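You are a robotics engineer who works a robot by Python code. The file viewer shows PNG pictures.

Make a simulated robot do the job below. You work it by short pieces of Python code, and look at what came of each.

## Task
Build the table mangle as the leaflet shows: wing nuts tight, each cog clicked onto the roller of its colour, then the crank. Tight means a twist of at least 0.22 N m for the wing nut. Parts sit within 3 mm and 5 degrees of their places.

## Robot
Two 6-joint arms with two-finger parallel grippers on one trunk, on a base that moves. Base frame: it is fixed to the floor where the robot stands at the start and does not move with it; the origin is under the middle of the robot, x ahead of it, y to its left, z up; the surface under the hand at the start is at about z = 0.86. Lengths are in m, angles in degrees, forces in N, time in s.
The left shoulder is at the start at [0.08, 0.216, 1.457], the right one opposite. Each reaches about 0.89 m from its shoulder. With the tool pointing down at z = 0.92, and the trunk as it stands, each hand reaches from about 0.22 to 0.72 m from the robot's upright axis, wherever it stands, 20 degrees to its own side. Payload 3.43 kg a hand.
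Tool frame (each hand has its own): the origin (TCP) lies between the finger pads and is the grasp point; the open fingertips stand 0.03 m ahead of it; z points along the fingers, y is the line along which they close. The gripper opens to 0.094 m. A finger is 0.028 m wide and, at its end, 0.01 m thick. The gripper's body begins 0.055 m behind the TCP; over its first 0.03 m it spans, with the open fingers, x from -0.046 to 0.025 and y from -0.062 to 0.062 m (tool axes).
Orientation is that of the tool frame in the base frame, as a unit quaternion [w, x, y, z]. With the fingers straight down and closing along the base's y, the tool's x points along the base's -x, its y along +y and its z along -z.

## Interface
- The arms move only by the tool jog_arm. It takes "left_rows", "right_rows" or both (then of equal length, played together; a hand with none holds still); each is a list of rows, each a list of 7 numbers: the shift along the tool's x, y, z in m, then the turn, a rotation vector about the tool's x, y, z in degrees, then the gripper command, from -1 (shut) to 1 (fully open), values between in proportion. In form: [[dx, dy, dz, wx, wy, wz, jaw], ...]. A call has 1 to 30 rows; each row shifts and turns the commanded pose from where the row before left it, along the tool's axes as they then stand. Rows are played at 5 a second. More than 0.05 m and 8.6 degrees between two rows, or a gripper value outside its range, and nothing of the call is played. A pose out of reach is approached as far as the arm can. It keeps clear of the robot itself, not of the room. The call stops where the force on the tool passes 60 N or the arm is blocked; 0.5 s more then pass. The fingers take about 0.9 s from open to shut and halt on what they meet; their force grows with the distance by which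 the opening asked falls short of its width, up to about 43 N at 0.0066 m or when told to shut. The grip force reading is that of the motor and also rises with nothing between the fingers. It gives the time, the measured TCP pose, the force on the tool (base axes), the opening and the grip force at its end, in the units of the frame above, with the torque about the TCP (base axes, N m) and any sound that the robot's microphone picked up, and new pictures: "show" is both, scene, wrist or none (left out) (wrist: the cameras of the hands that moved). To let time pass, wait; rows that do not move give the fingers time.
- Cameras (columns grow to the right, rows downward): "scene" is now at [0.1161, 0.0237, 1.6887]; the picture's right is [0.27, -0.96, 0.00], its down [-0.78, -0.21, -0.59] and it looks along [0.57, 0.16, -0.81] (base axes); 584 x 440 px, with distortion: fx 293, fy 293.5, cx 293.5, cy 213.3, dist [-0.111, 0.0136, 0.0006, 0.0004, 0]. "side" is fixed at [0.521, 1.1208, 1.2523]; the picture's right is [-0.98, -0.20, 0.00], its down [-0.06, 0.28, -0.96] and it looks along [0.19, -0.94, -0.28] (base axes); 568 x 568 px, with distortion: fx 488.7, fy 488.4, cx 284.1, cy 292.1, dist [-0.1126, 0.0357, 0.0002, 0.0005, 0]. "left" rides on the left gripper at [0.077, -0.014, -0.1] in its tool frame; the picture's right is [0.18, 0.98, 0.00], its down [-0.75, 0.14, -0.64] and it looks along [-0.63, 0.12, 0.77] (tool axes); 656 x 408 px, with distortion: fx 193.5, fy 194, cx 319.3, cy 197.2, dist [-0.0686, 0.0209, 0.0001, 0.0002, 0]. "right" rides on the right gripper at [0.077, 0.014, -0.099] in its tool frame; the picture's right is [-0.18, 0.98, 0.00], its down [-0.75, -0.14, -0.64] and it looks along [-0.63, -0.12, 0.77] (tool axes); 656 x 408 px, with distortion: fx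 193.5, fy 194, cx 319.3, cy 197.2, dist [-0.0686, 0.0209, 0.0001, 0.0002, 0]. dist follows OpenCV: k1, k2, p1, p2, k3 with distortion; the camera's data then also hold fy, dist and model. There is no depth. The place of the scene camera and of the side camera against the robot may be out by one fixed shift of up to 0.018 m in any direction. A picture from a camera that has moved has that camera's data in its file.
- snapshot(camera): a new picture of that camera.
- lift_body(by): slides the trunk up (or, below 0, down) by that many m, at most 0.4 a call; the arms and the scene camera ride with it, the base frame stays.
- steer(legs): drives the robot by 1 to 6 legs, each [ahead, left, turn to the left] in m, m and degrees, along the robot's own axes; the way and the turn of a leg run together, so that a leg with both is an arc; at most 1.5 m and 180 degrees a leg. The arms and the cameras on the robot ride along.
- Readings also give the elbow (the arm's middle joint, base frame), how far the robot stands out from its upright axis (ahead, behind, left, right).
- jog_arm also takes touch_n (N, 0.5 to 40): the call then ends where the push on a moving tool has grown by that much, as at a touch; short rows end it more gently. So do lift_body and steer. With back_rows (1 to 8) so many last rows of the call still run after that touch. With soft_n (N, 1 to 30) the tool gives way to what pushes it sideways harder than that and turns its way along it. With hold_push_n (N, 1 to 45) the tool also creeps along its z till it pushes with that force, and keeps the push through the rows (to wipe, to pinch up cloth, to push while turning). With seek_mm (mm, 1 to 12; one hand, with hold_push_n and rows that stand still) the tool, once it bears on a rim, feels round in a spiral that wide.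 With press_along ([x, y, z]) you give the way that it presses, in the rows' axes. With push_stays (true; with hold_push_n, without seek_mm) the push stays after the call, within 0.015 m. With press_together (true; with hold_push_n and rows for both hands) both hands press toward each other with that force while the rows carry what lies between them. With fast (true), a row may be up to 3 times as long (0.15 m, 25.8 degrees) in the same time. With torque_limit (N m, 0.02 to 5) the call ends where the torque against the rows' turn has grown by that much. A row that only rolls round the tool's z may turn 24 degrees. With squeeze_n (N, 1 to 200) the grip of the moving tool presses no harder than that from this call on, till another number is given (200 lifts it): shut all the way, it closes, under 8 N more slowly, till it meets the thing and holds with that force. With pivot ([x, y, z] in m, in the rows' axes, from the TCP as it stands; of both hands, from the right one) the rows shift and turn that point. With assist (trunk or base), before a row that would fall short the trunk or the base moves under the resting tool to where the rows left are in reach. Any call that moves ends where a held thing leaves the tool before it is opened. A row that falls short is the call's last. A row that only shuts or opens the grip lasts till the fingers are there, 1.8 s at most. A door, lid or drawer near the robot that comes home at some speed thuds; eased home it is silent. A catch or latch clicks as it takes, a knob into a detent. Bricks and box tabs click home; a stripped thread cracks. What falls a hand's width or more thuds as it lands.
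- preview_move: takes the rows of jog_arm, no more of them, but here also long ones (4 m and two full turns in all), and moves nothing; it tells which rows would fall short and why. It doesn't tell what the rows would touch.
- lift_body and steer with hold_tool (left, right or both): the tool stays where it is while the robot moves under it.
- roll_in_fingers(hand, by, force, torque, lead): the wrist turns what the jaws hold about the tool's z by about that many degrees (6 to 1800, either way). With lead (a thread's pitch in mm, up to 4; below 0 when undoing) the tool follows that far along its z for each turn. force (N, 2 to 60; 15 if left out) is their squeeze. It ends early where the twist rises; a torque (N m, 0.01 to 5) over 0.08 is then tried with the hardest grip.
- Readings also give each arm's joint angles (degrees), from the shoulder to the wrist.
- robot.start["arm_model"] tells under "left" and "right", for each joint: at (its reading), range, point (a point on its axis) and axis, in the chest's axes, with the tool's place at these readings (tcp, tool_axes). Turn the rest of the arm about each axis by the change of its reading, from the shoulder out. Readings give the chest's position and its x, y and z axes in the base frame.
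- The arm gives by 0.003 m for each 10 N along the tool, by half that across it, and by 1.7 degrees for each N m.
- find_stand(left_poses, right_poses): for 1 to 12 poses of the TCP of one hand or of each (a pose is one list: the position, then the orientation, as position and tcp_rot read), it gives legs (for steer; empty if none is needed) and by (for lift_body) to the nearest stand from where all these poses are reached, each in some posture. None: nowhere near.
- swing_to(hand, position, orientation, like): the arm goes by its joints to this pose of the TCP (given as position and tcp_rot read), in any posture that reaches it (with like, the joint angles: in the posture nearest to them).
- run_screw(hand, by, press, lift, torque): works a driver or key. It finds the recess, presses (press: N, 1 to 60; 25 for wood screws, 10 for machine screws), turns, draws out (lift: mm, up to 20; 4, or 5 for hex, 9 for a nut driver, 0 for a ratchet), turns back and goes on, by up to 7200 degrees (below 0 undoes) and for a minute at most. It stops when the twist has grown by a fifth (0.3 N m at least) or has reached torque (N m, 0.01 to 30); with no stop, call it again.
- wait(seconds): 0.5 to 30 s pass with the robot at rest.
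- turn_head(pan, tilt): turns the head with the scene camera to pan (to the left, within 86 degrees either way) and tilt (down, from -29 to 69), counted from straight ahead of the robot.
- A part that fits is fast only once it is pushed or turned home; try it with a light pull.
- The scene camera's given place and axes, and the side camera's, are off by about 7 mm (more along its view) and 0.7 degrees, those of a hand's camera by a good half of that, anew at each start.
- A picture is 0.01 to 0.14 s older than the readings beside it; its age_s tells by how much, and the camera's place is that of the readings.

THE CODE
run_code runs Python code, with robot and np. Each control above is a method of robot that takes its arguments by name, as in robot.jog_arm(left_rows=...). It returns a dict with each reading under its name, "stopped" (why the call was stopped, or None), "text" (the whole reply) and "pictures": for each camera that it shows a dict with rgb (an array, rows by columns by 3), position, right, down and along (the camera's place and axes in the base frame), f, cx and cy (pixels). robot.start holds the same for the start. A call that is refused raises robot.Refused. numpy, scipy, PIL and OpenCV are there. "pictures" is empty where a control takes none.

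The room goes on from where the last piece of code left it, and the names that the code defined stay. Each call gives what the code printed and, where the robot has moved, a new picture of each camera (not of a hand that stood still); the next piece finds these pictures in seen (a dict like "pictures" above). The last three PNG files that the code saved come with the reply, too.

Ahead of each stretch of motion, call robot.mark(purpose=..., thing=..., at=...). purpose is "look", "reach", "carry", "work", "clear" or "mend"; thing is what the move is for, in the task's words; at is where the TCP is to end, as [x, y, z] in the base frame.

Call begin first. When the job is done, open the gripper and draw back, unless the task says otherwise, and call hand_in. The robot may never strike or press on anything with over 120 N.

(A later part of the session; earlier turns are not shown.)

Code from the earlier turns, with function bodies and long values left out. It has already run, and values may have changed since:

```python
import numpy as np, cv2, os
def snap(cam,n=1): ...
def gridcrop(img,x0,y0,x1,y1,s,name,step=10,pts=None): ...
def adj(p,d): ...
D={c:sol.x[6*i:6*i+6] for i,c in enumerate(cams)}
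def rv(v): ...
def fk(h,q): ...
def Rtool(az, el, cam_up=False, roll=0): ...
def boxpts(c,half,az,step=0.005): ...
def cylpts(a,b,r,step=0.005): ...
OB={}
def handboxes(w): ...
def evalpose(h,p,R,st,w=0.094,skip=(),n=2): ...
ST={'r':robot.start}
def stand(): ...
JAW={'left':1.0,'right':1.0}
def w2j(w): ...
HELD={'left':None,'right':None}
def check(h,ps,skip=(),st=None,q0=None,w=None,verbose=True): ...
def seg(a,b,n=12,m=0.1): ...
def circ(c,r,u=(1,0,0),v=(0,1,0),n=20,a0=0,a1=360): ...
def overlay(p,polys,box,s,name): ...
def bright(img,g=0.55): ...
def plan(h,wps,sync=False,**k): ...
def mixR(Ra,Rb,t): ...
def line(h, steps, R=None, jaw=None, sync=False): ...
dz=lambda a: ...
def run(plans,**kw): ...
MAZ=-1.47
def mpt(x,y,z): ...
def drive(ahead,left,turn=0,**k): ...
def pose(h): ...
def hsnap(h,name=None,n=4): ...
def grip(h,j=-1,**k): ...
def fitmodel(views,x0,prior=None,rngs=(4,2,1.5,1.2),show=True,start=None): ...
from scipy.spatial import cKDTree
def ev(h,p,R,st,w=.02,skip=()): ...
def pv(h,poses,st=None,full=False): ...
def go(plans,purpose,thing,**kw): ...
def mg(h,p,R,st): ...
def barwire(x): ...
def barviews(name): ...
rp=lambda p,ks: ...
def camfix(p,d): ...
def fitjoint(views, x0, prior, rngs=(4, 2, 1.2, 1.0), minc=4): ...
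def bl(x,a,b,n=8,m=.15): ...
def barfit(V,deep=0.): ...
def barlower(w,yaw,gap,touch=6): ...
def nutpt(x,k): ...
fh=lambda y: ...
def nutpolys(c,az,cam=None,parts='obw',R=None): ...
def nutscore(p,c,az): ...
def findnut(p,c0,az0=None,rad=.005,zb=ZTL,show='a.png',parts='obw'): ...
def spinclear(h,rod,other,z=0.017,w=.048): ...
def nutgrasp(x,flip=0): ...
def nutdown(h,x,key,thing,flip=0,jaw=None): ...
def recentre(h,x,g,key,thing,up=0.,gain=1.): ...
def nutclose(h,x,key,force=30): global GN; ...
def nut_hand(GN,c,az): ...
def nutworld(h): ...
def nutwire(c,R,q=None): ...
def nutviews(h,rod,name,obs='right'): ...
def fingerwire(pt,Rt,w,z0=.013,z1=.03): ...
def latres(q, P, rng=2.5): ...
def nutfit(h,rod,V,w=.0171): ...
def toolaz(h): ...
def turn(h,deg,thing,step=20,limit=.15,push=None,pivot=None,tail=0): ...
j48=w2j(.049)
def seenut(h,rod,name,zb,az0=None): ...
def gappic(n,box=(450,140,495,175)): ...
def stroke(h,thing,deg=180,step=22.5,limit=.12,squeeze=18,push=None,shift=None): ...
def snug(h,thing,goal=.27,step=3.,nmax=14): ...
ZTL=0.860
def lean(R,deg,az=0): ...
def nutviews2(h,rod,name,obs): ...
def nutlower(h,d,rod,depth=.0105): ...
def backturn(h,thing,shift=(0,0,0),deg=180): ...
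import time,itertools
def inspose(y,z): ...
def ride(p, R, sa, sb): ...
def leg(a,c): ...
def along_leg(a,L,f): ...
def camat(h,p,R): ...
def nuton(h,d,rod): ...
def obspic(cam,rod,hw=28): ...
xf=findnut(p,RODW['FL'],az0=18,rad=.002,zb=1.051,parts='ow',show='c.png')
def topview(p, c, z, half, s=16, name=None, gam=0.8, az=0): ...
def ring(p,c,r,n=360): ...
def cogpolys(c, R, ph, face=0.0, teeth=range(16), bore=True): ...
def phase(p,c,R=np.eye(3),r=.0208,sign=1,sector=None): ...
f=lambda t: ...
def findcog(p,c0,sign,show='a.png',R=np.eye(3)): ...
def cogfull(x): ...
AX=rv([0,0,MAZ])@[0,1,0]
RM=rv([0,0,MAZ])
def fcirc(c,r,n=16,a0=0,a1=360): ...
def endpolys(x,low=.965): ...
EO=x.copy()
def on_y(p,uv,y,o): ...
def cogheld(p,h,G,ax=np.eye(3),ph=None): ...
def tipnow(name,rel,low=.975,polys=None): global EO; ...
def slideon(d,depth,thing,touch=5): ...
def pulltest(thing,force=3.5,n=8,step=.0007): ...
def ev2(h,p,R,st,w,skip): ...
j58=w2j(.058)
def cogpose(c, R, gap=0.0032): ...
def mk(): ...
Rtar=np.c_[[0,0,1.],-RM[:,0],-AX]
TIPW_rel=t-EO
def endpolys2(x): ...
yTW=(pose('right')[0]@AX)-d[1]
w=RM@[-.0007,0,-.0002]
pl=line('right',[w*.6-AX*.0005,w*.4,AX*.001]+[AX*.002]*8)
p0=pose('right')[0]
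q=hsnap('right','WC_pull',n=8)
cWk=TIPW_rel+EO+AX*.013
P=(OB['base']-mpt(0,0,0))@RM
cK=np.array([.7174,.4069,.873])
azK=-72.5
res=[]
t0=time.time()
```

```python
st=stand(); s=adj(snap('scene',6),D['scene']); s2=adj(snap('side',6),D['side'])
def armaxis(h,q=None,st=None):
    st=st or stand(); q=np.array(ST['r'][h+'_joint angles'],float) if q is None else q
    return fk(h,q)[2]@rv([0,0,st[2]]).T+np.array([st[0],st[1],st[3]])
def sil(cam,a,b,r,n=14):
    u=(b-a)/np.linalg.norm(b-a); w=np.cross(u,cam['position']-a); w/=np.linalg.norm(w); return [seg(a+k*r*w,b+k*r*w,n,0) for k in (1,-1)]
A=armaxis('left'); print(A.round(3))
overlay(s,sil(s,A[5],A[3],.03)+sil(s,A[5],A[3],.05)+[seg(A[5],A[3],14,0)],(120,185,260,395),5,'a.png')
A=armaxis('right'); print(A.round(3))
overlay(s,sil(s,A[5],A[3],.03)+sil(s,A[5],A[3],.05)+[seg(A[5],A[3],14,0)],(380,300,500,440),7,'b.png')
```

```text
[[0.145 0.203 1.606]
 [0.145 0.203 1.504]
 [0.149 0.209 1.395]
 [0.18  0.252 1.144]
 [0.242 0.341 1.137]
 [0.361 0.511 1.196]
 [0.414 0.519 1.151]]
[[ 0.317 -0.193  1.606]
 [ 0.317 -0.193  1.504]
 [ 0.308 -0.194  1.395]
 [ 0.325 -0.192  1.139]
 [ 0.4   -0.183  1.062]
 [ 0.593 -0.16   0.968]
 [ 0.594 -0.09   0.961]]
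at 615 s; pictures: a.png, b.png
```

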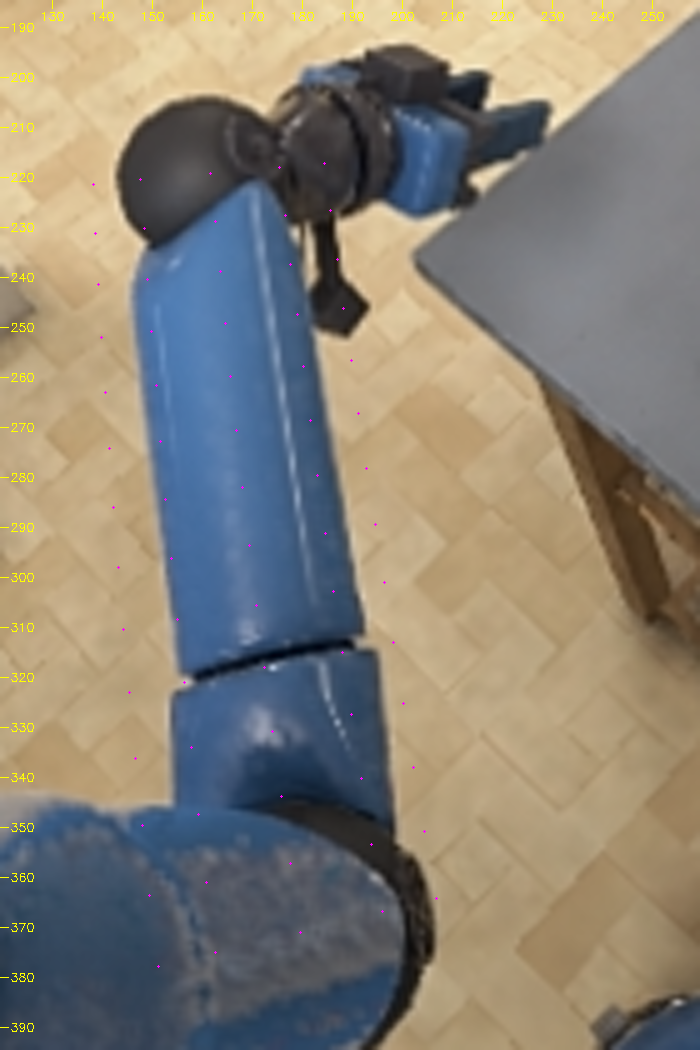

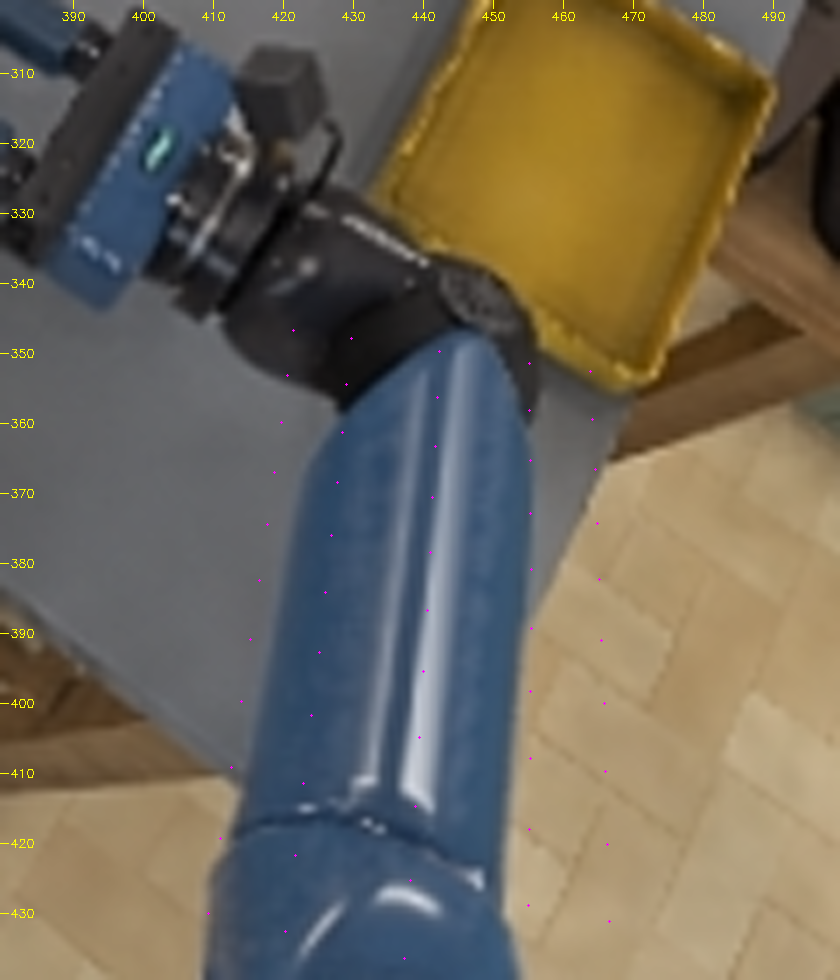

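```python
print(handboxes(.036))
OB['nutFL']=np.r_[cylpts(np.r_[xf[:2],1.051],np.r_[xf[:2],1.0615],.009,.003),boxpts([0,0,0],[.02,.002,.0075],0,.003)@rv([0,0,xf[3]]).T+np.r_[xf[:2],1.064]]
for S4,t in (((.16,.2,23.5,1.505),0),((.175,.185,23.5,1.505),0),((.18,.2,23.5,1.505),8),((.18,.21,23.5,1.505),12)):
    R=Rtool(azK,90-t); pg=cogpose(cK,R); print(S4,t)
    for off in ((0,0,0),(0,0,.02),(.006,.002,.045),(.025,-.01,.09)): print('   ',evalpose('right',pg+off,R,S4,w=.036,skip=('crank','table'),n=4))
```

```text
{'f+': ([-0.014, 0.018, 0.0], [0.014, 0.028999999999999998, 0.03]), 'f+b': ([-0.016, 0.018, -0.055], [0.016, 0.036, 0.0]), 'f-': ([-0.014, -0.028999999999999998, 0.0], [0.014, -0.018, 0.03]), 'f-b': ([-0.016, -0.036, -0.055], [0.016, -0.018, 0.0]), 'rail': ([-0.025, -0.062, -0.085], [0.025, 0.062, -0.055]), 'box': ([-0.047, -0.045, -0.12], [0.03, 0.045, -0.055])}
(0.16, 0.2, 23.5, 1.505) 0
    ([-20, 42, 0, 24, 0, -66, 116], 22, [(5, 'fore', 'nutFL'), (9, 'rail', 'W_L'), (10, 'rail', 'G_L'), (12, 'rail', 'R_L')])
    ([-20, 38, 0, 37, 0, -74, 116], 35, [(9, 'rail', 'R_L'), (9, 'rail', 'W_L'), (16, 'fore', 'nutFL'), (22, 'rail', 'rodFL')])
    ([-19, 37, 0, 43, 0, -80, 115], 35, [(15, 'rail', 'R_L'), (17, 'rail', 'W_L'), (20, 'rail', 'TOP'), (25, 'rail', 'spFL')])
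    ([-17, 36, 0, 53, 0, -89, 113], 26, [(26, 'rail', 'nutFL'), (29, 'rail', 'TOP'), (39, 'rail', 'spFL'), (41, 'rail', 'R_L')])
(0.175, 0.185, 23.5, 1.505) 0
    ([-22, 42, 0, 24, 0, -66, 118], 22, [(5, 'fore', 'nutFL'), (9, 'rail', 'W_L'), (10, 'rail', 'G_L'), (12, 'rail', 'R_L')])
    ([-22, 37, 0, 37, 0, -74, 118], 33, [(9, 'rail', 'R_L'), (9, 'rail', 'W_L'), (16, 'fore', 'nutFL'), (22, 'rail', 'rodFL')])
    ([-22, 36, 0, 43, 0, -80, 118], 33, [(15, 'rail', 'R_L'), (17, 'rail', 'W_L'), (20, 'rail', 'TOP'), (25, 'rail', 'spFL')])
    ([-19, 35, 0, 54, 0, -89, 115], 26, [(26, 'rail', 'nutFL'), (29, 'rail', 'TOP'), (39, 'rail', 'spFL'), (41, 'rail', 'R_L')])
(0.18, 0.2, 23.5, 1.505) 8
    ([-24, 43, 0, 22, -7, -69, 123], 20, [(7, 'fore', 'nutFL'), (9, 'rail', 'W_L'), (10, 'rail', 'R_L'), (11, 'rail', 'G_L')])
    ([-24, 38, 0, 36, -7, -78, 122], 31, [(9, 'rail', 'R_L'), (9, 'rail', 'W_L'), (16, 'fore', 'nutFL'), (20, 'rail', 'spFL')])
    ([-24, 37, 0, 43, -7, -84, 121], 31, [(15, 'rail', 'R_L'), (18, 'rail', 'W_L'), (18, 'rail', 'TOP'), (25, 'rail', 'spFL')])
    ([-21, 35, 0, 54, -7, -93, 117], 22, [(26, 'rail', 'nutFL'), (29, 'rail', 'TOP'), (40, 'rail', 'spFL'), (41, 'rail', 'R_L')])
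(0.18, 0.21, 23.5, 1.505) 12
    unreach
    ([-25, 38, 0, 34, -10, -79, 123], 30, [(9, 'rail', 'R_L'), (9, 'rail', 'W_L'), (19, 'fore', 'nutFL'), (20, 'rail', 'spFL')])
    ([-24, 37, 0, 42, -10, -85, 122], 30, [(15, 'rail', 'R_L'), (17, 'rail', 'TOP'), (19, 'rail', 'W_L'), (25, 'rail', 'spFL')])
    ([-22, 35, 0, 53, -11, -94, 118], 21, [(26, 'rail', 'nutFL'), (29, 'rail', 'TOP'), (40, 'rail', 'spFL'), (42, 'rail', 'R_L')])
at 615 s; pictures: none, as the robot has not moved
```

```python
s0=stand(); S4=(.168,.192,s0[2],s0[3]); RK=Rtool(azK,90); j38=w2j(.038); pK=np.array([.748,.395,.995]); pc,Rc=ride(pK,RK,S4,s0); print(s0,pc)
def mk():
    p0,R0=pose('right')
    wps=[(p0-AX*.045,R0,j58,0.08),((.675,-.008,.985),mixR(R0,Rc,.45),j48,0.16),((.745,.06,.995),mixR(R0,Rc,.92),j38,0.16),(pc,Rc,j38,0.16)]
    j=JAW['right']; JAW['right']=j58; pl=plan('right',wps,sync=True,om=38); JAW['right']=j; return pl
pl=mk(); check('right',pl[2][3:]); print(pv('right',[(a,b_) for a,b_,c in pl[2]]))
L=leg(s0,S4); print(L)
for f_ in (0,.25,.5,.75,.9,1):
    st=along_leg(s0,L,f_); print(np.round(st,3),'R',evalpose('right',*ride(pc,Rc,s0,st),st,w=.038,n=2),'L',ev('left',*ride(*pose('left'),s0,st),st,w=.034))
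print(pv('right',[(pc,Rc),(pK-np.array([S4[0]-s0[0],S4[1]-s0[1],0])*0,RK)][:1]+[(cogpose(cK,RK)-[S4[0]-s0[0],S4[1]-s0[1],0],RK)]))
```

```text
(0.158, -0.0265, 23.5, 1.5034) [0.738  0.1765 0.995 ]
right rows 17 ikerr 0.0000 margin 18 maxdq 8 q [-18, 36, 0, 55, 0, -91, 114] [(23, 'f-', 'WROLL', 0), (26, 'f-', 'wcogOn', 0), (33, 'f-', 'bcogOn', 0), (34, 'rail', 'TOP', 11), (39, 'rail', 'nutFR', 12)]
ok
(0.09629727230401754, 0.19639013556389714, 0.0)
[ 0.158 -0.026 23.5    1.503] R ([-18, 36, 0, 55, 0, -91, 114], 24, [(51, 'rail', 'TOP'), (57, 'rail', 'nutFR')]) L q4 102 q6 -70 q7 -47 m45 (119, 'f-b', 'TOP')
[ 0.16   0.028 23.5    1.503] R ([-18, 36, 0, 55, 0, -91, 114], 24, [(56, 'rail', 'TOP'), (67, 'elb', 'nutNR')]) L q4 102 q6 -70 q7 -47 m45 (173, 'f+', 'table')
[ 0.163  0.083 23.5    1.503] R ([-18, 36, 0, 55, 0, -91, 114], 24, [(56, 'f+', 'crank'), (57, 'rail', 'TOP')]) L q4 102 q6 -70 q7 -47 m45 (173, 'f+', 'table')
[ 0.166  0.137 23.5    1.503] R ([-18, 36, 0, 55, 0, -91, 114], 24, [(32, 'rail', 'TOP'), (39, 'rail', 'nutFL')]) L q4 102 q6 -70 q7 -47 m45 (173, 'f+', 'table')
[ 0.167  0.17  23.5    1.503] R ([-18, 36, 0, 55, 0, -91, 114], 24, [(24, 'rail', 'nutFL'), (31, 'rail', 'TOP')]) L q4 102 q6 -70 q7 -47 m45 (173, 'f+', 'table')
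[ 0.168  0.192 23.5    1.503] R ([-18, 36, 0, 55, 0, -91, 114], 24, [(31, 'rail', 'nutFL'), (34, 'rail', 'TOP')]) L q4 102 q6 -70 q7 -47 m45 (173, 'f+', 'table')
ok
at 615 s; pictures: scene, side
```

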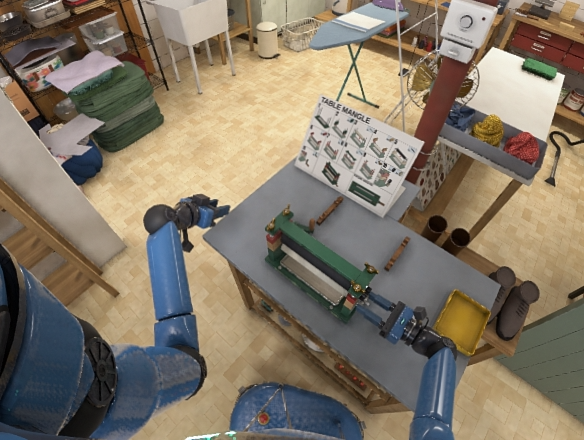

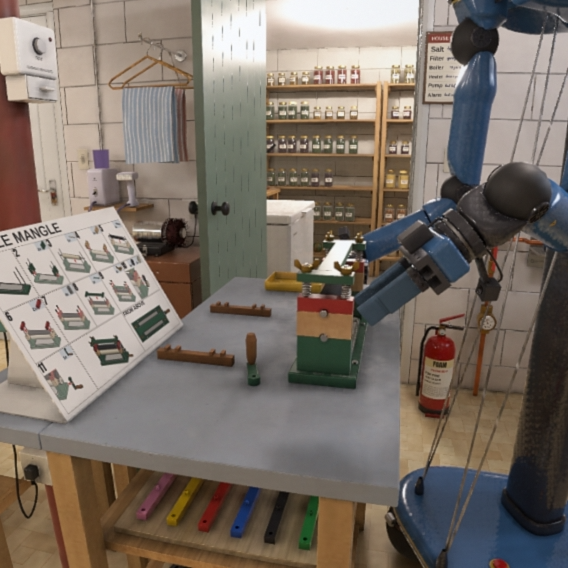

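```python
pK=np.array([.754,.395,.995]); robot.mark(purpose='clear',thing='white cog',at=pose('right')[0].tolist()); r=grip('right',j58)
q=hsnap('right','WC_free',n=8); gridcrop(bright(q['rgb'],.7),260,80,380,215,7,'b.png',step=10)
s0=stand(); S4=(.168,.192,s0[2],s0[3]); pc,Rc=ride(pK,RK,S4,s0)
pl=mk(); r=go({'right':pl},'reach','crank')
if r is not None and not r['stopped']:
    L=leg(stand(),S4); robot.mark(purpose='reach',thing='crank',at=pK.tolist()); r=drive(*L)
    p=hsnap('right','K_far',n=8); topview(p,(.728,.38),.873,.064,s=6,name='a.png')
```

```text
right p [0.5962, 0.0437, 0.9476] F [0.3, -0.3, 0.4] T [0.04, -0.01, -0.02] w 0.0582 gf 0.0 q [16.9, -4.7, 0.0, 69.1, 87.7, -80.7, 64.9]
t 615.4 stopped None chest [0.1593, -0.0266, 1.5054] {'left_mean force': [-0.29, -0.2, 0.32], 'right_mean force': [0.14, 0.34, 0.5]}
right p [0.7446, 0.1765, 0.9943] F [0.2, -0.4, -0.8] T [-0.01, -0.01, 0.02] w 0.0382 gf 0.1 q [-17.4, 36.6, 0.0, 53.7, -0.1, -90.1, 113.7]
t 619.8 stopped None chest [0.1593, -0.0262, 1.5054] {}
   right cam [0.7452 0.177  0.995 ] err mm [-0.1  0.6 -0. ] rot [-0.08 -0.19 -0.29]
drive None [0.1686, 0.1919, 23.6] [0.1687, 0.1944, 1.5044]
left [0.5243 0.7575 1.0635] [0.5237 0.7581 1.0634]
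right [0.7539 0.398  0.9936] [0.7536 0.3977 0.9935]
at 622 s; pictures: scene, right, left, side, b.png, a.png
```

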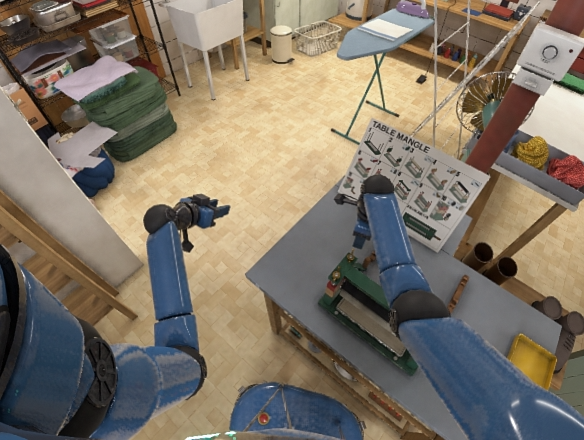

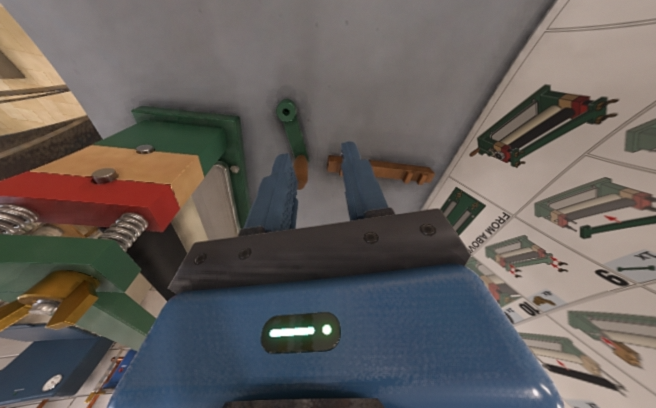

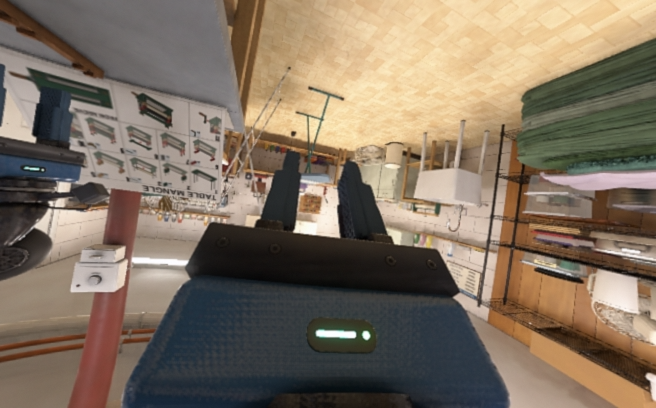

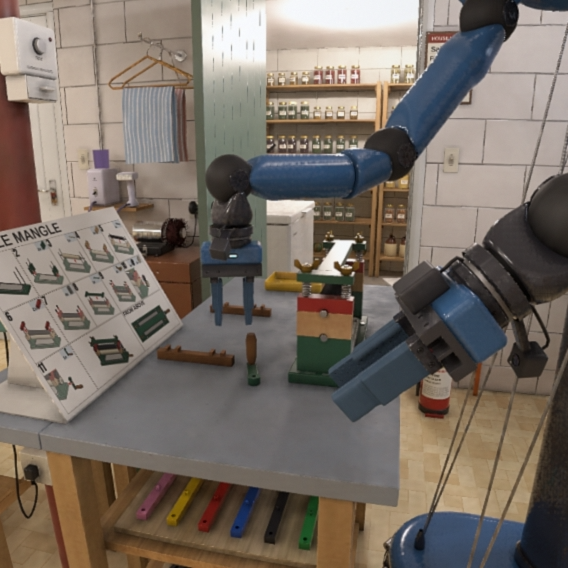

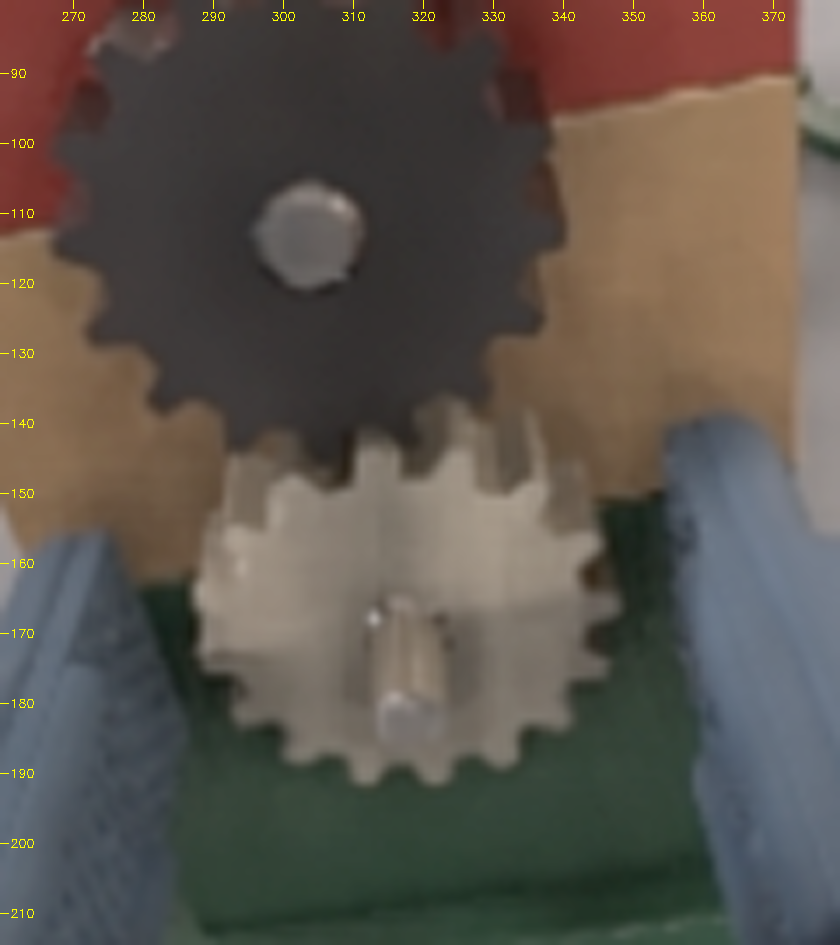

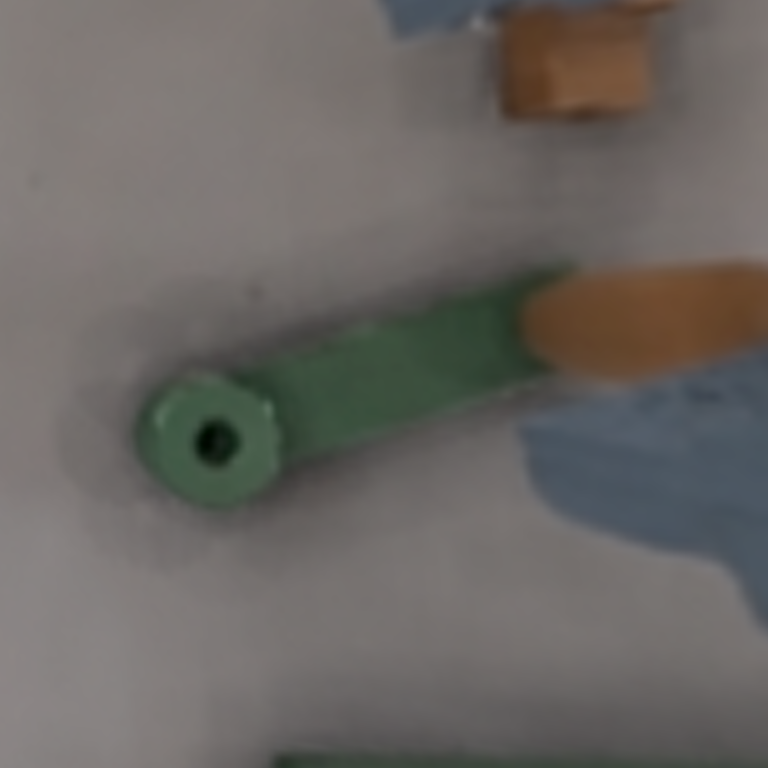

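```python
def crankpolys(x,arm=True,R=None):
    # x: middle of the hub's upper face, direction of the arm, height of the arm's upper face below it
    R=rv([0,0,x[3]]) if R is None else R; c=np.array(x[:3]); P=[circ((0,0,0),.0037,n=14),circ((0,0,0),.0108,n=10,a0=110,a1=250)]
    if arm: P+=[seg((.017,s*.008,-x[4]),(.05,s*.008,-x[4]),8,0) for s in (1,-1)]
    return [q@R.T+c for q in P]
xk=fitmodel([(p,lambda x:[crankpolys(x)[i] for i in (0,2,3)])],[.7183,.4082,.873,-72.5,.007],np.array([.002,.002,.0001,3,.0001]),rngs=(2.5,1.5,1.2))
pb=dict(p); pb['rgb']=bright(p['rgb'],.7); overlay(pb,crankpolys(xk),(260,85,330,185),9,'a.png')
gridcrop(pb['rgb'],460,70,630,180,7,'b.png',step=20)
RK=Rtool(xk[3],90); pg=np.r_[xk[:2],.8932]
pl=plan('right',[(pg+[.012,-.001,.055],RK,None,0.12),(pg+[.001,0,.022],RK,None,0.08),(pg,RK,None,0.04)],sync=True,blend=.4); check('right',pl[2],skip=('table',)); check('right',pl[2],skip=('table','crank','nutFL')); print(pv('right',[(a,b_) for a,b_,c in pl[2]]))
```

```text
fit [  0.7181   0.4078   0.873  -71.1792   0.007 ] n 26 med res px 0.12 sd [0.0001 0.0001 0.0001 0.2985 0.0001]
right rows 10 ikerr 0.0000 margin 24 maxdq 4 q [-21, 41, 0, 26, 0, -67, 115] [(4, 'fore', 'nutFL', 9), (10, 'rail', 'R_L', 7), (10, 'rail', 'W_L', 9), (11, 'f-', 'crank', 7), (11, 'rail', 'G_L', 9)]
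right rows 10 ikerr 0.0000 margin 24 maxdq 4 q [-21, 41, 0, 26, 0, -67, 115] [(10, 'rail', 'R_L', 7), (10, 'rail', 'W_L', 9), (11, 'rail', 'G_L', 9), (19, 'fore', 'rodFL', 9), (20, 'f-b', 'base', 9)]
ok
at 622 s; pictures: scene, side, a.png, b.png
```

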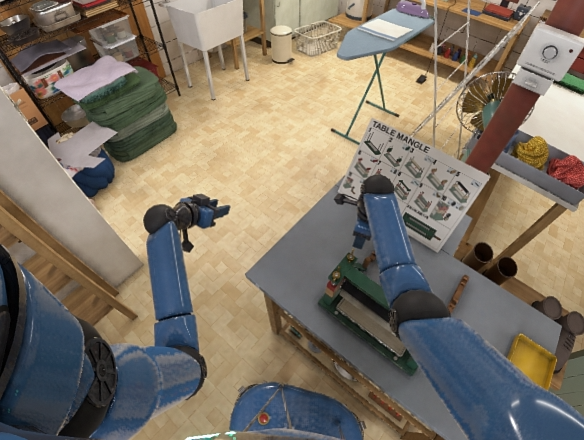

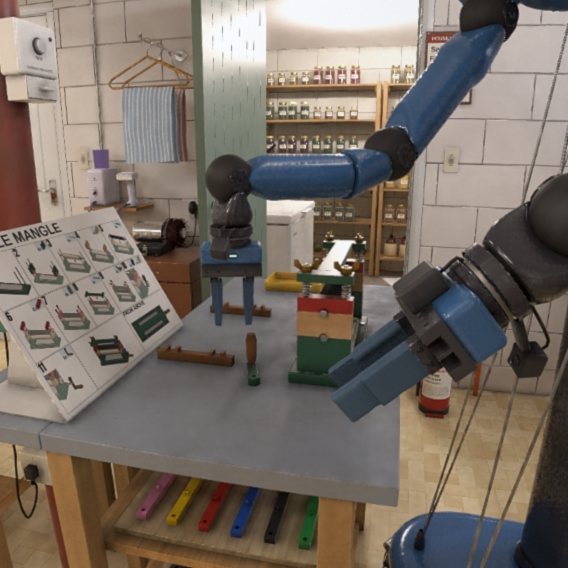

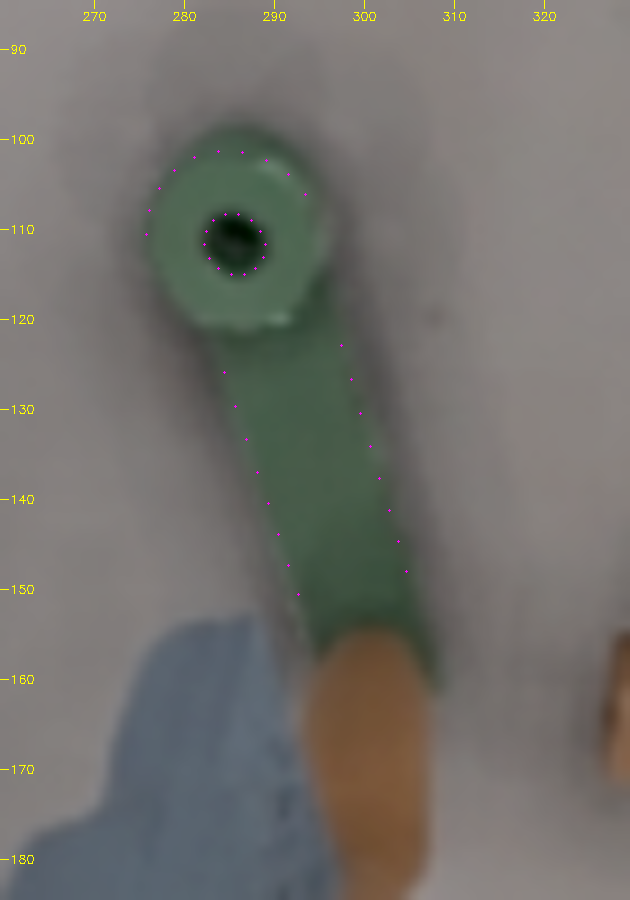

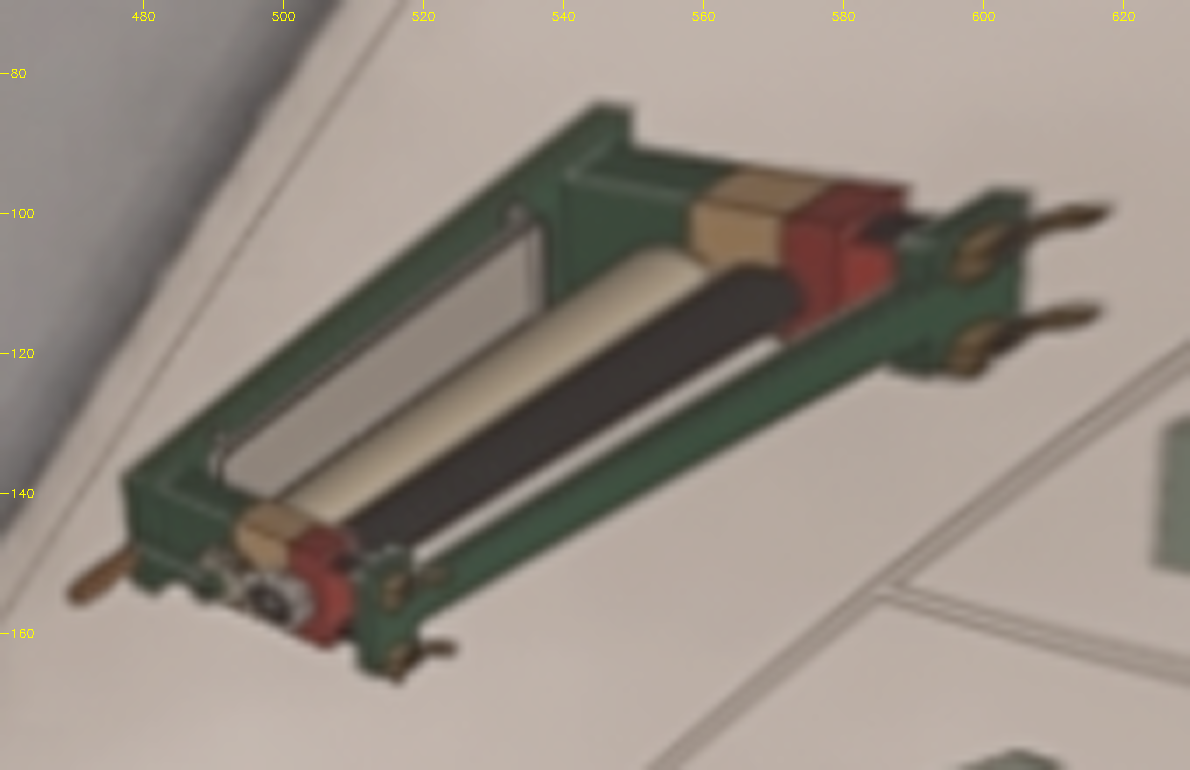

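```python
r=go({'right':pl},'reach','crank')
p2=hsnap('right','K_in',n=8); pt,Rt=pose('right')
x2=fitmodel([(p2,lambda x:[crankpolys(x)[i] for i in (0,2,3)])],xk,np.array([.002,.002,.0001,3,.0001]),rngs=(2.5,1.5,1.2)); print('hub face in tool',(Rt.T@(x2[:3]-pt)*1000).round(2),x2[3]-toolaz('right'))
pb=dict(p2); pb['rgb']=bright(p2['rgb'],.7); overlay(pb,crankpolys(x2),(280,135,360,225),9,'a.png')
s=adj(snap('side',8),D['side']); gridcrop(bright(s['rgb'],.8),200,210,370,400,5,'b.png',step=20)
```

```text
right p [0.7163, 0.4044, 0.894] F [0.1, 0.0, 0.4] T [0.03, -0.02, 0.01] w 0.0382 gf 0.1 q [-20.6, 40.0, 0.0, 28.3, -0.1, -68.3, 115.7]
t 624.5 stopped None chest [0.1684, 0.1898, 1.504] {}
   right cam [0.7172 0.4042 0.8937] err mm [-0.9 -3.6  0.5] rot [-0.03 -0.14 -0.17]
fit [  0.7174   0.4071   0.873  -71.2551   0.007 ] n 29 med res px 0.21 sd [0.0001 0.0001 0.0001 0.198  0.0001]
hub face in tool [ 2.78  1.07 20.74] 0.09770949584397215
at 624 s; pictures: scene, right, side, a.png, b.png
```

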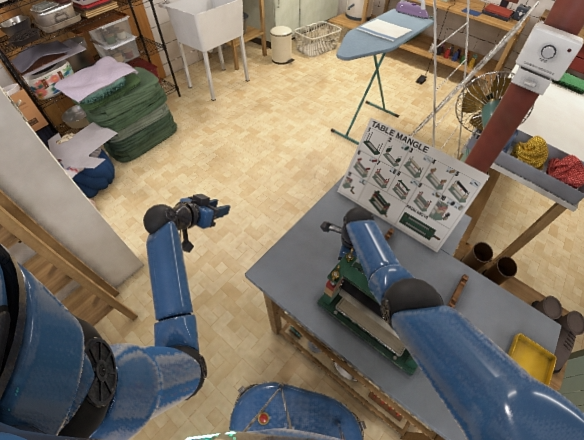

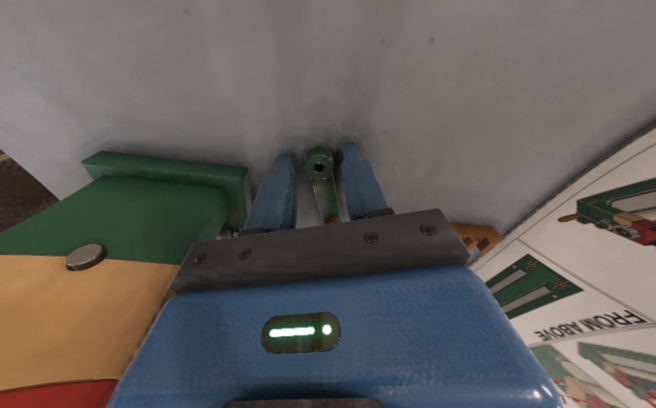

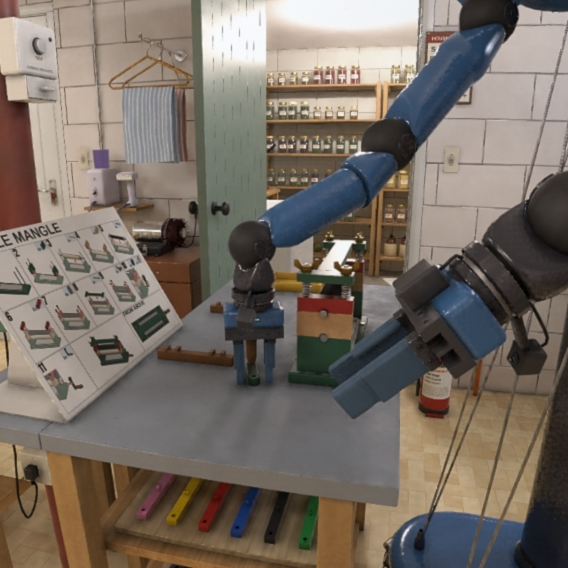

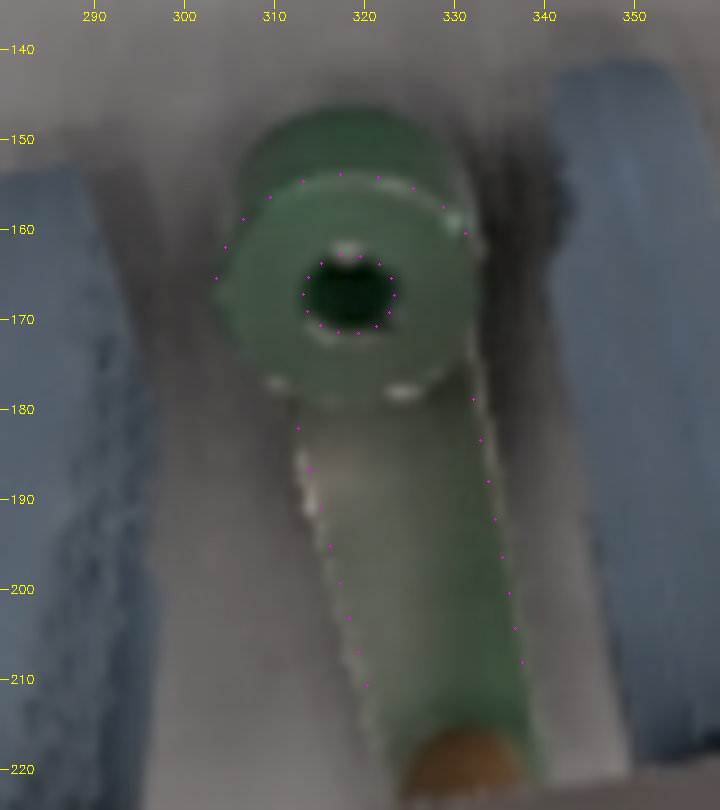

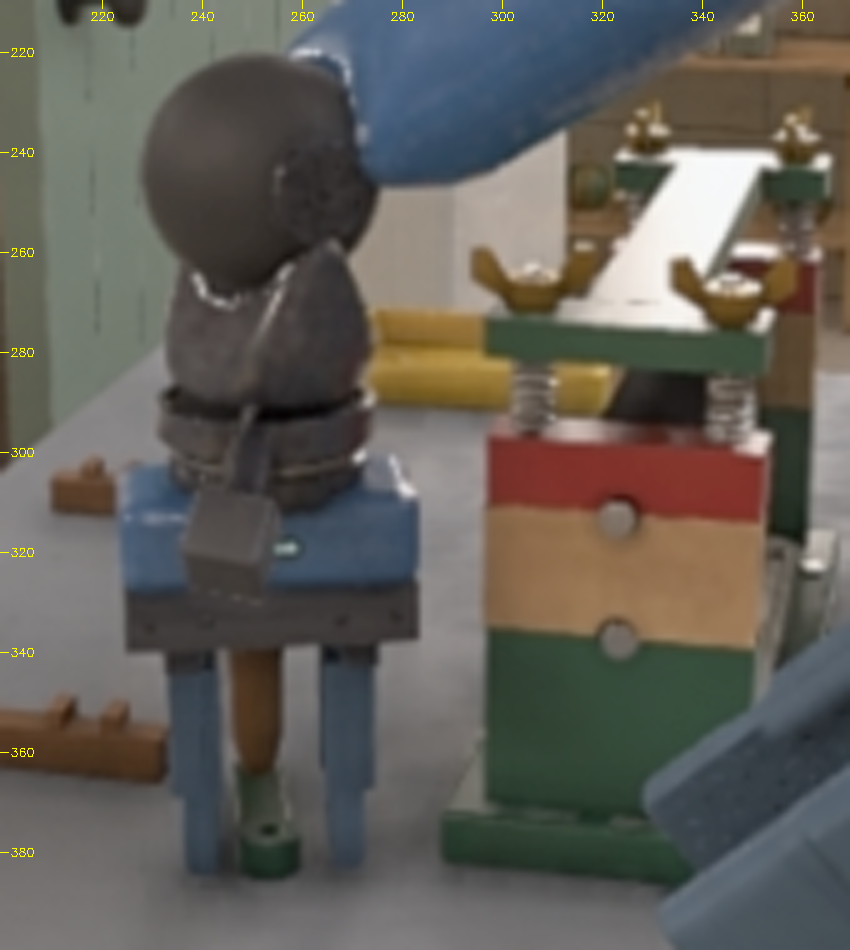

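```python
robot.mark(purpose='reach',thing='crank',at=pt.tolist()); r=grip('right',squeeze_n=200)
p3=hsnap('right','K_held',n=8); pt,Rt=pose('right'); c0=pt+Rt@((Rt.T@(x2[:3]-pt))*[1,0,1])
def kf(x):
    P=crankpolys(x); return [P[0],P[1][2:8],P[2][1:],P[3][3:]]
x3=fitmodel([(p3,kf)],np.r_[c0[:2],.873,x2[3],.007],np.array([.001,.001,.0001,2,.0001]),rngs=(2,1.5,1.2)); print('hub face in tool',(Rt.T@(x3[:3]-pt)*1000).round(2),x3[3]-toolaz('right'))
pb=dict(p3); pb['rgb']=bright(p3['rgb'],.7); overlay(pb,crankpolys(x3),(280,135,360,225),9,'a.png')
```

```text
right p [0.7165, 0.4046, 0.8938] F [0.5, 0.3, 0.6] T [-0.03, 0.0, 0.0] w 0.0205 gf 43.4 q [-20.6, 40.2, 0.0, 28.0, -0.1, -68.1, 115.7]
t 625.6 stopped None chest [0.1685, 0.19, 1.504] {'left_mean force': [-0.13, -0.01, -0.05], 'right_mean force': [-0.03, 0.1, -0.26]}
fit [  0.7171   0.4068   0.873  -72.4704   0.007 ] n 25 med res px 0.23 sd [0.0001 0.0001 0.0001 0.223  0.0001]
hub face in tool [ 2.28  0.12 20.68] -1.1138413776845795
at 626 s; pictures: scene, right, side, a.png
```

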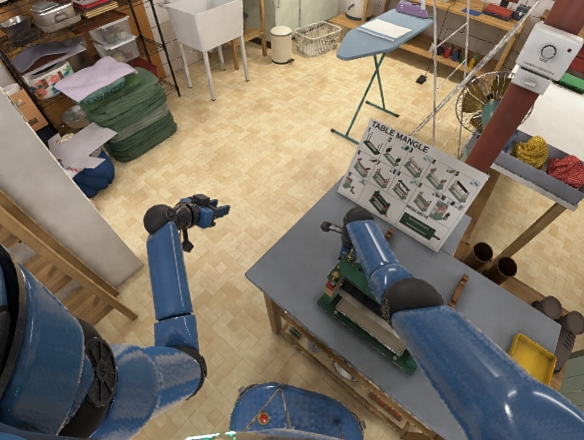

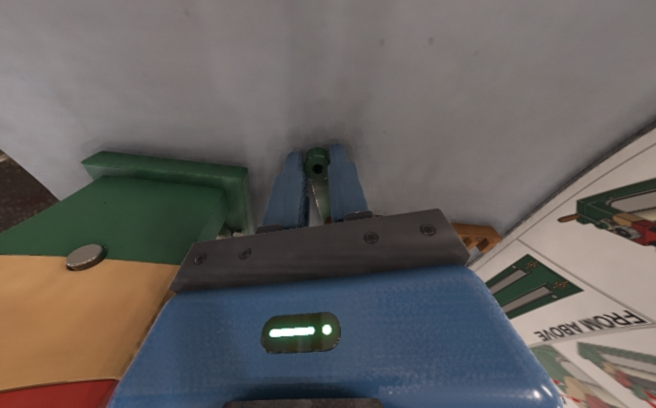

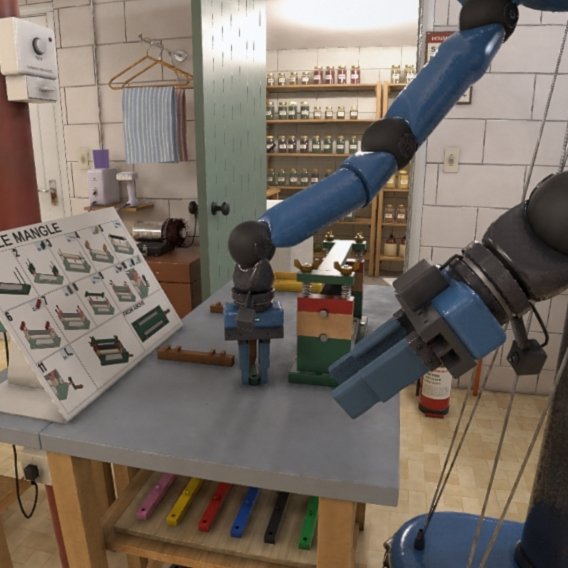

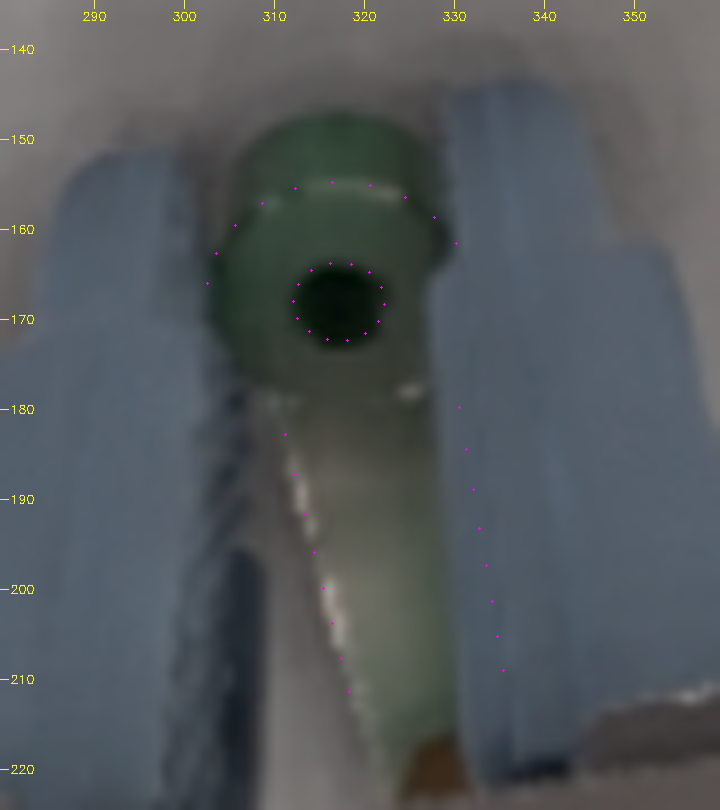

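```python
def kf2(x):
    c=np.array(x[:3]); R=rv([0,0,x3[3]]); return [circ((0,0,0),x[4],n=14)@R.T+c, circ((0,0,0),x[3],n=9,a0=130,a1=230)@R.T+c, circ((0,0,.8597-x[2]),x[3],n=9,a0=130,a1=230)@R.T+c]
for q,nm in ((p2,'open'),(p3,'held')):
    x4=fitmodel([(q,kf2)],np.r_[(x2 if nm=='open' else x3)[:2],.8725,.0108,.0037],np.array([.001,.001,.002,.0005,.0004]),rngs=(2,1.5,1.2)); print(nm,(Rt.T@(x4[:3]-pt)*1000).round(2))
overlay(pb,kf2(x4),(295,140,340,185),16,'a.png')
HK=x4[2]-.8597; GCK=Rt.T@(np.r_[x4[:2],.8597]-pt); Rnow=rv([0,0,x3[3]+180]); CRK=Rt.T@Rnow; RINK=Rtar@Rnow.T@Rt; print(HK,GCK)
HELD['right']=np.r_[cylpts([0,0,0],[0,0,HK],.011,.003),boxpts([-.035,0,.003],[.036,.008,.003],0,.003),cylpts([-.062,0,.006],[-.062,0,.062],.0085,.003)]@CRK.T+GCK; OB.pop('crank',None)
p0,R0=pose('right'); pUp=np.array([.752,.392,.99])
pl=plan('right',[(p0+[.002,0,.025],R0,None,0.08),(p0+[.014,-.001,.058],R0,None,0.12),(pUp,R0,None,0.12)],sync=True,blend=.4); check('right',pl[2],skip=('table',))
s0=stand(); S5=(.165,.0,s0[2],s0[3]); L=leg(s0,S5)
for f_ in (0,.15,.3,.5,.75,1):
    st=along_leg(s0,L,f_); pr,Rr=ride(pUp,R0,s0,st); tr=cKDTree(HELD['right']@Rr.T+pr)
    print(np.round(st,3),'R',evalpose('right',pr,Rr,st,w=.021,n=2),'held',min((round(tr.query(P)[0].min()*1000),k) for k,P in OB.items()),'L',ev('left',*ride(*pose('left'),s0,st),st,w=.034))
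for k in (-.03,.014): print(evalpose('right',TIPW_rel+EO+AX*k-RINK@GCK,RINK,S5,w=.021,n=3))
```

```text
fit [0.7176 0.4064 0.8717 0.0111 0.0036] n 32 med res px 0.09 sd [0.0001 0.0002 0.0003 0.0001 0.0001]
open [ 1.77  0.47 22.03]
fit [0.7173 0.4057 0.8716 0.0116 0.0039] n 30 med res px 0.16 sd [0.0001 0.0002 0.0003 0.0001 0.0001]
held [ 1.15 -0.01 22.08]
0.011934165206497926 [ 0.0012 -0.      0.034 ]
right rows 7 ikerr 0.0000 margin 25 maxdq 6 q [-17, 36, 0, 54, 0, -90, 112] [(7, 'fore', 'nutFL', 0), (9, 'rail', 'R_L', 0), (9, 'rail', 'W_L', 0), (12, 'rail', 'G_L', 0), (20, 'fore', 'rodFL', 0)]
[ 0.168  0.19  23.6    1.504] R ([-17, 36, 0, 54, 0, -90, 112], 25, [(33, 'rail', 'nutFL'), (36, 'rail', 'TOP')]) held (73, 'rack') L q4 102 q6 -70 q7 -47 m45 (174, 'f+', 'table')
[ 0.168  0.162 23.6    1.504] R ([-17, 36, 0, 54, 0, -90, 112], 25, [(30, 'rail', 'nutFL'), (35, 'rail', 'TOP')]) held (74, 'rack') L q4 102 q6 -70 q7 -47 m45 (174, 'f+', 'table')
[ 0.167  0.133 23.6    1.504] R ([-17, 36, 0, 54, 0, -90, 112], 25, [(40, 'rail', 'TOP'), (47, 'rail', 'nutFL')]) held (75, 'rack') L q4 102 q6 -70 q7 -47 m45 (174, 'f+', 'table')
[ 0.167  0.095 23.6    1.504] R ([-17, 36, 0, 54, 0, -90, 112], 25, [(63, 'rail', 'TOP'), (66, 'cam', 'nutFL')]) held (84, 'rack') L q4 102 q6 -70 q7 -47 m45 (174, 'f+', 'table')
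[ 0.166  0.048 23.6    1.504] R ([-17, 36, 0, 54, 0, -90, 112], 25, [(64, 'rail', 'TOP'), (68, 'elb', 'nutNR')]) held (105, 'base') L q4 102 q6 -70 q7 -47 m45 (174, 'f+', 'table')
[ 0.165  0.    23.6    1.504] R ([-17, 36, 0, 54, 0, -90, 112], 25, [(64, 'rail', 'TOP'), (68, 'elb', 'nutNR')]) held (93, 'rack') L q4 102 q6 -70 q7 -47 m45 (137, 'rail', 'TOP')
([34, -3, 0, 62, 85, -98, 57], 17, [(34, 'f-', 'WROLL'), (35, 'f+', 'WROLL'), (35, 'box', 'table')])
([25, -4, 0, 62, 90, -90, 58], 25, [(3, 'f-', 'wcogOn'), (3, 'f+', 'wcogOn'), (4, 'f-', 'WROLL')])
at 626 s; pictures: a.png
```

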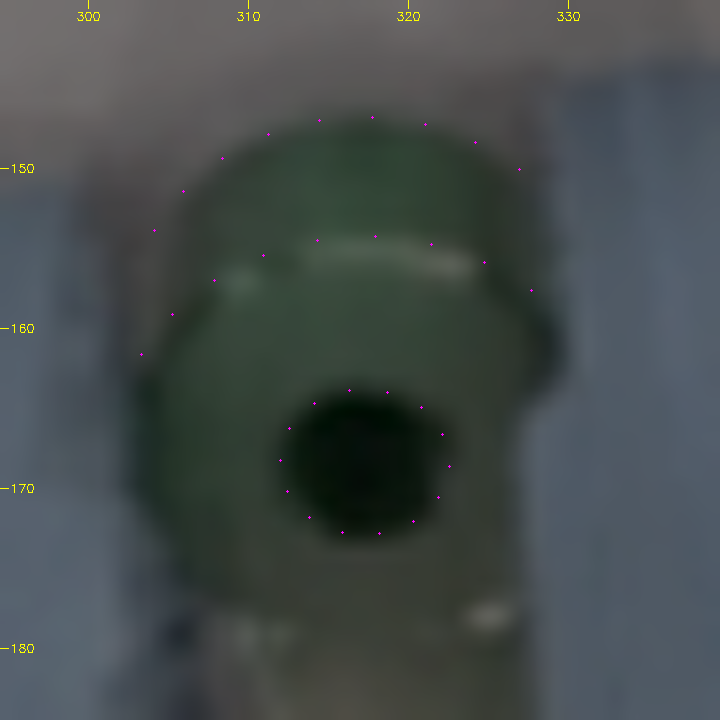

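```python
r=go({'right':pl},'carry','crank')
if r is not None and not r['stopped']:
    s0=stand(); S5=(.165,.0,s0[2],s0[3]); pr,Rr=ride(*pose('right'),s0,S5)
    robot.mark(purpose='carry',thing='crank',at=pr.tolist()); r=drive(*leg(s0,S5))
    p4=hsnap('right','K_up',n=8); pt,Rt=pose('right'); pb=dict(p4); pb['rgb']=bright(p4['rgb'],.7)
    def heldcrank(pt,Rt): return crankpolys(np.r_[pt+Rt@(GCK+CRK@[0,0,HK]),0,.006],R=Rt@CRK@rv([0,0,180]))
    overlay(pb,heldcrank(pt,Rt),(280,135,360,225),9,'a.png')
    pe=TIPW_rel+EO-.0095*AX-RINK@GCK; p0,R0=pose('right')
    wps=[((.748,.07,.995),mixR(R0,RINK,.06),None,0.16),((.675,-.015,.985),mixR(R0,RINK,.55),None,0.16),(pe-.02*AX+dz(.004),RINK,None,.12),(pe,RINK,None,0.05)]
    pl=plan('right',wps,sync=True,om=38); check('right',pl[2]); print(pv('right',[(a,b_) for a,b_,c in pl[2]]))
    print('crank over table mm',[round(((HELD['right']@R.T+p_)[:,2].min()-ZTL)*1000) for p_,R,j in pl[2]])
```

```text
right p [0.7537, 0.3929, 0.9899] F [0.6, 0.9, -0.8] T [0.02, 0.01, 0.02] w 0.0205 gf 43.4 q [-17.1, 36.2, 0.0, 53.7, 0.0, -89.8, 112.2]
t 627.4 stopped None chest [0.1687, 0.1901, 1.504] {}
   right cam [0.7538 0.3926 0.9909] err mm [1.8 0.6 0.9] rot [ 0.    0.08 -0.04]
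drive None [0.164, -0.0002, 23.7] [0.1658, 0.0024, 1.505]
left [0.5219 0.565  1.0634] [0.522  0.5647 1.0631]
right [0.7511 0.2031 0.99  ] [0.7508 0.2028 0.9892]
right rows 21 ikerr 0.0000 margin 17 maxdq 7 q [31, -3, 0, 62, 87, -95, 57] [(10, 'held', 'WROLL', 20), (23, 'held', 'wcogOn', 20), (24, 'held', 'base', 20), (27, 'held', 'bcogOn', 20), (35, 'box', 'table', 20)]
ok
crank over table mm [96, 96, 96, 95, 94, 90, 83, 74, 66, 59, 53, 46, 39, 33, 27, 22, 19, 17, 15, 14, 14]
at 629 s; pictures: scene, right, left, side, a.png
```

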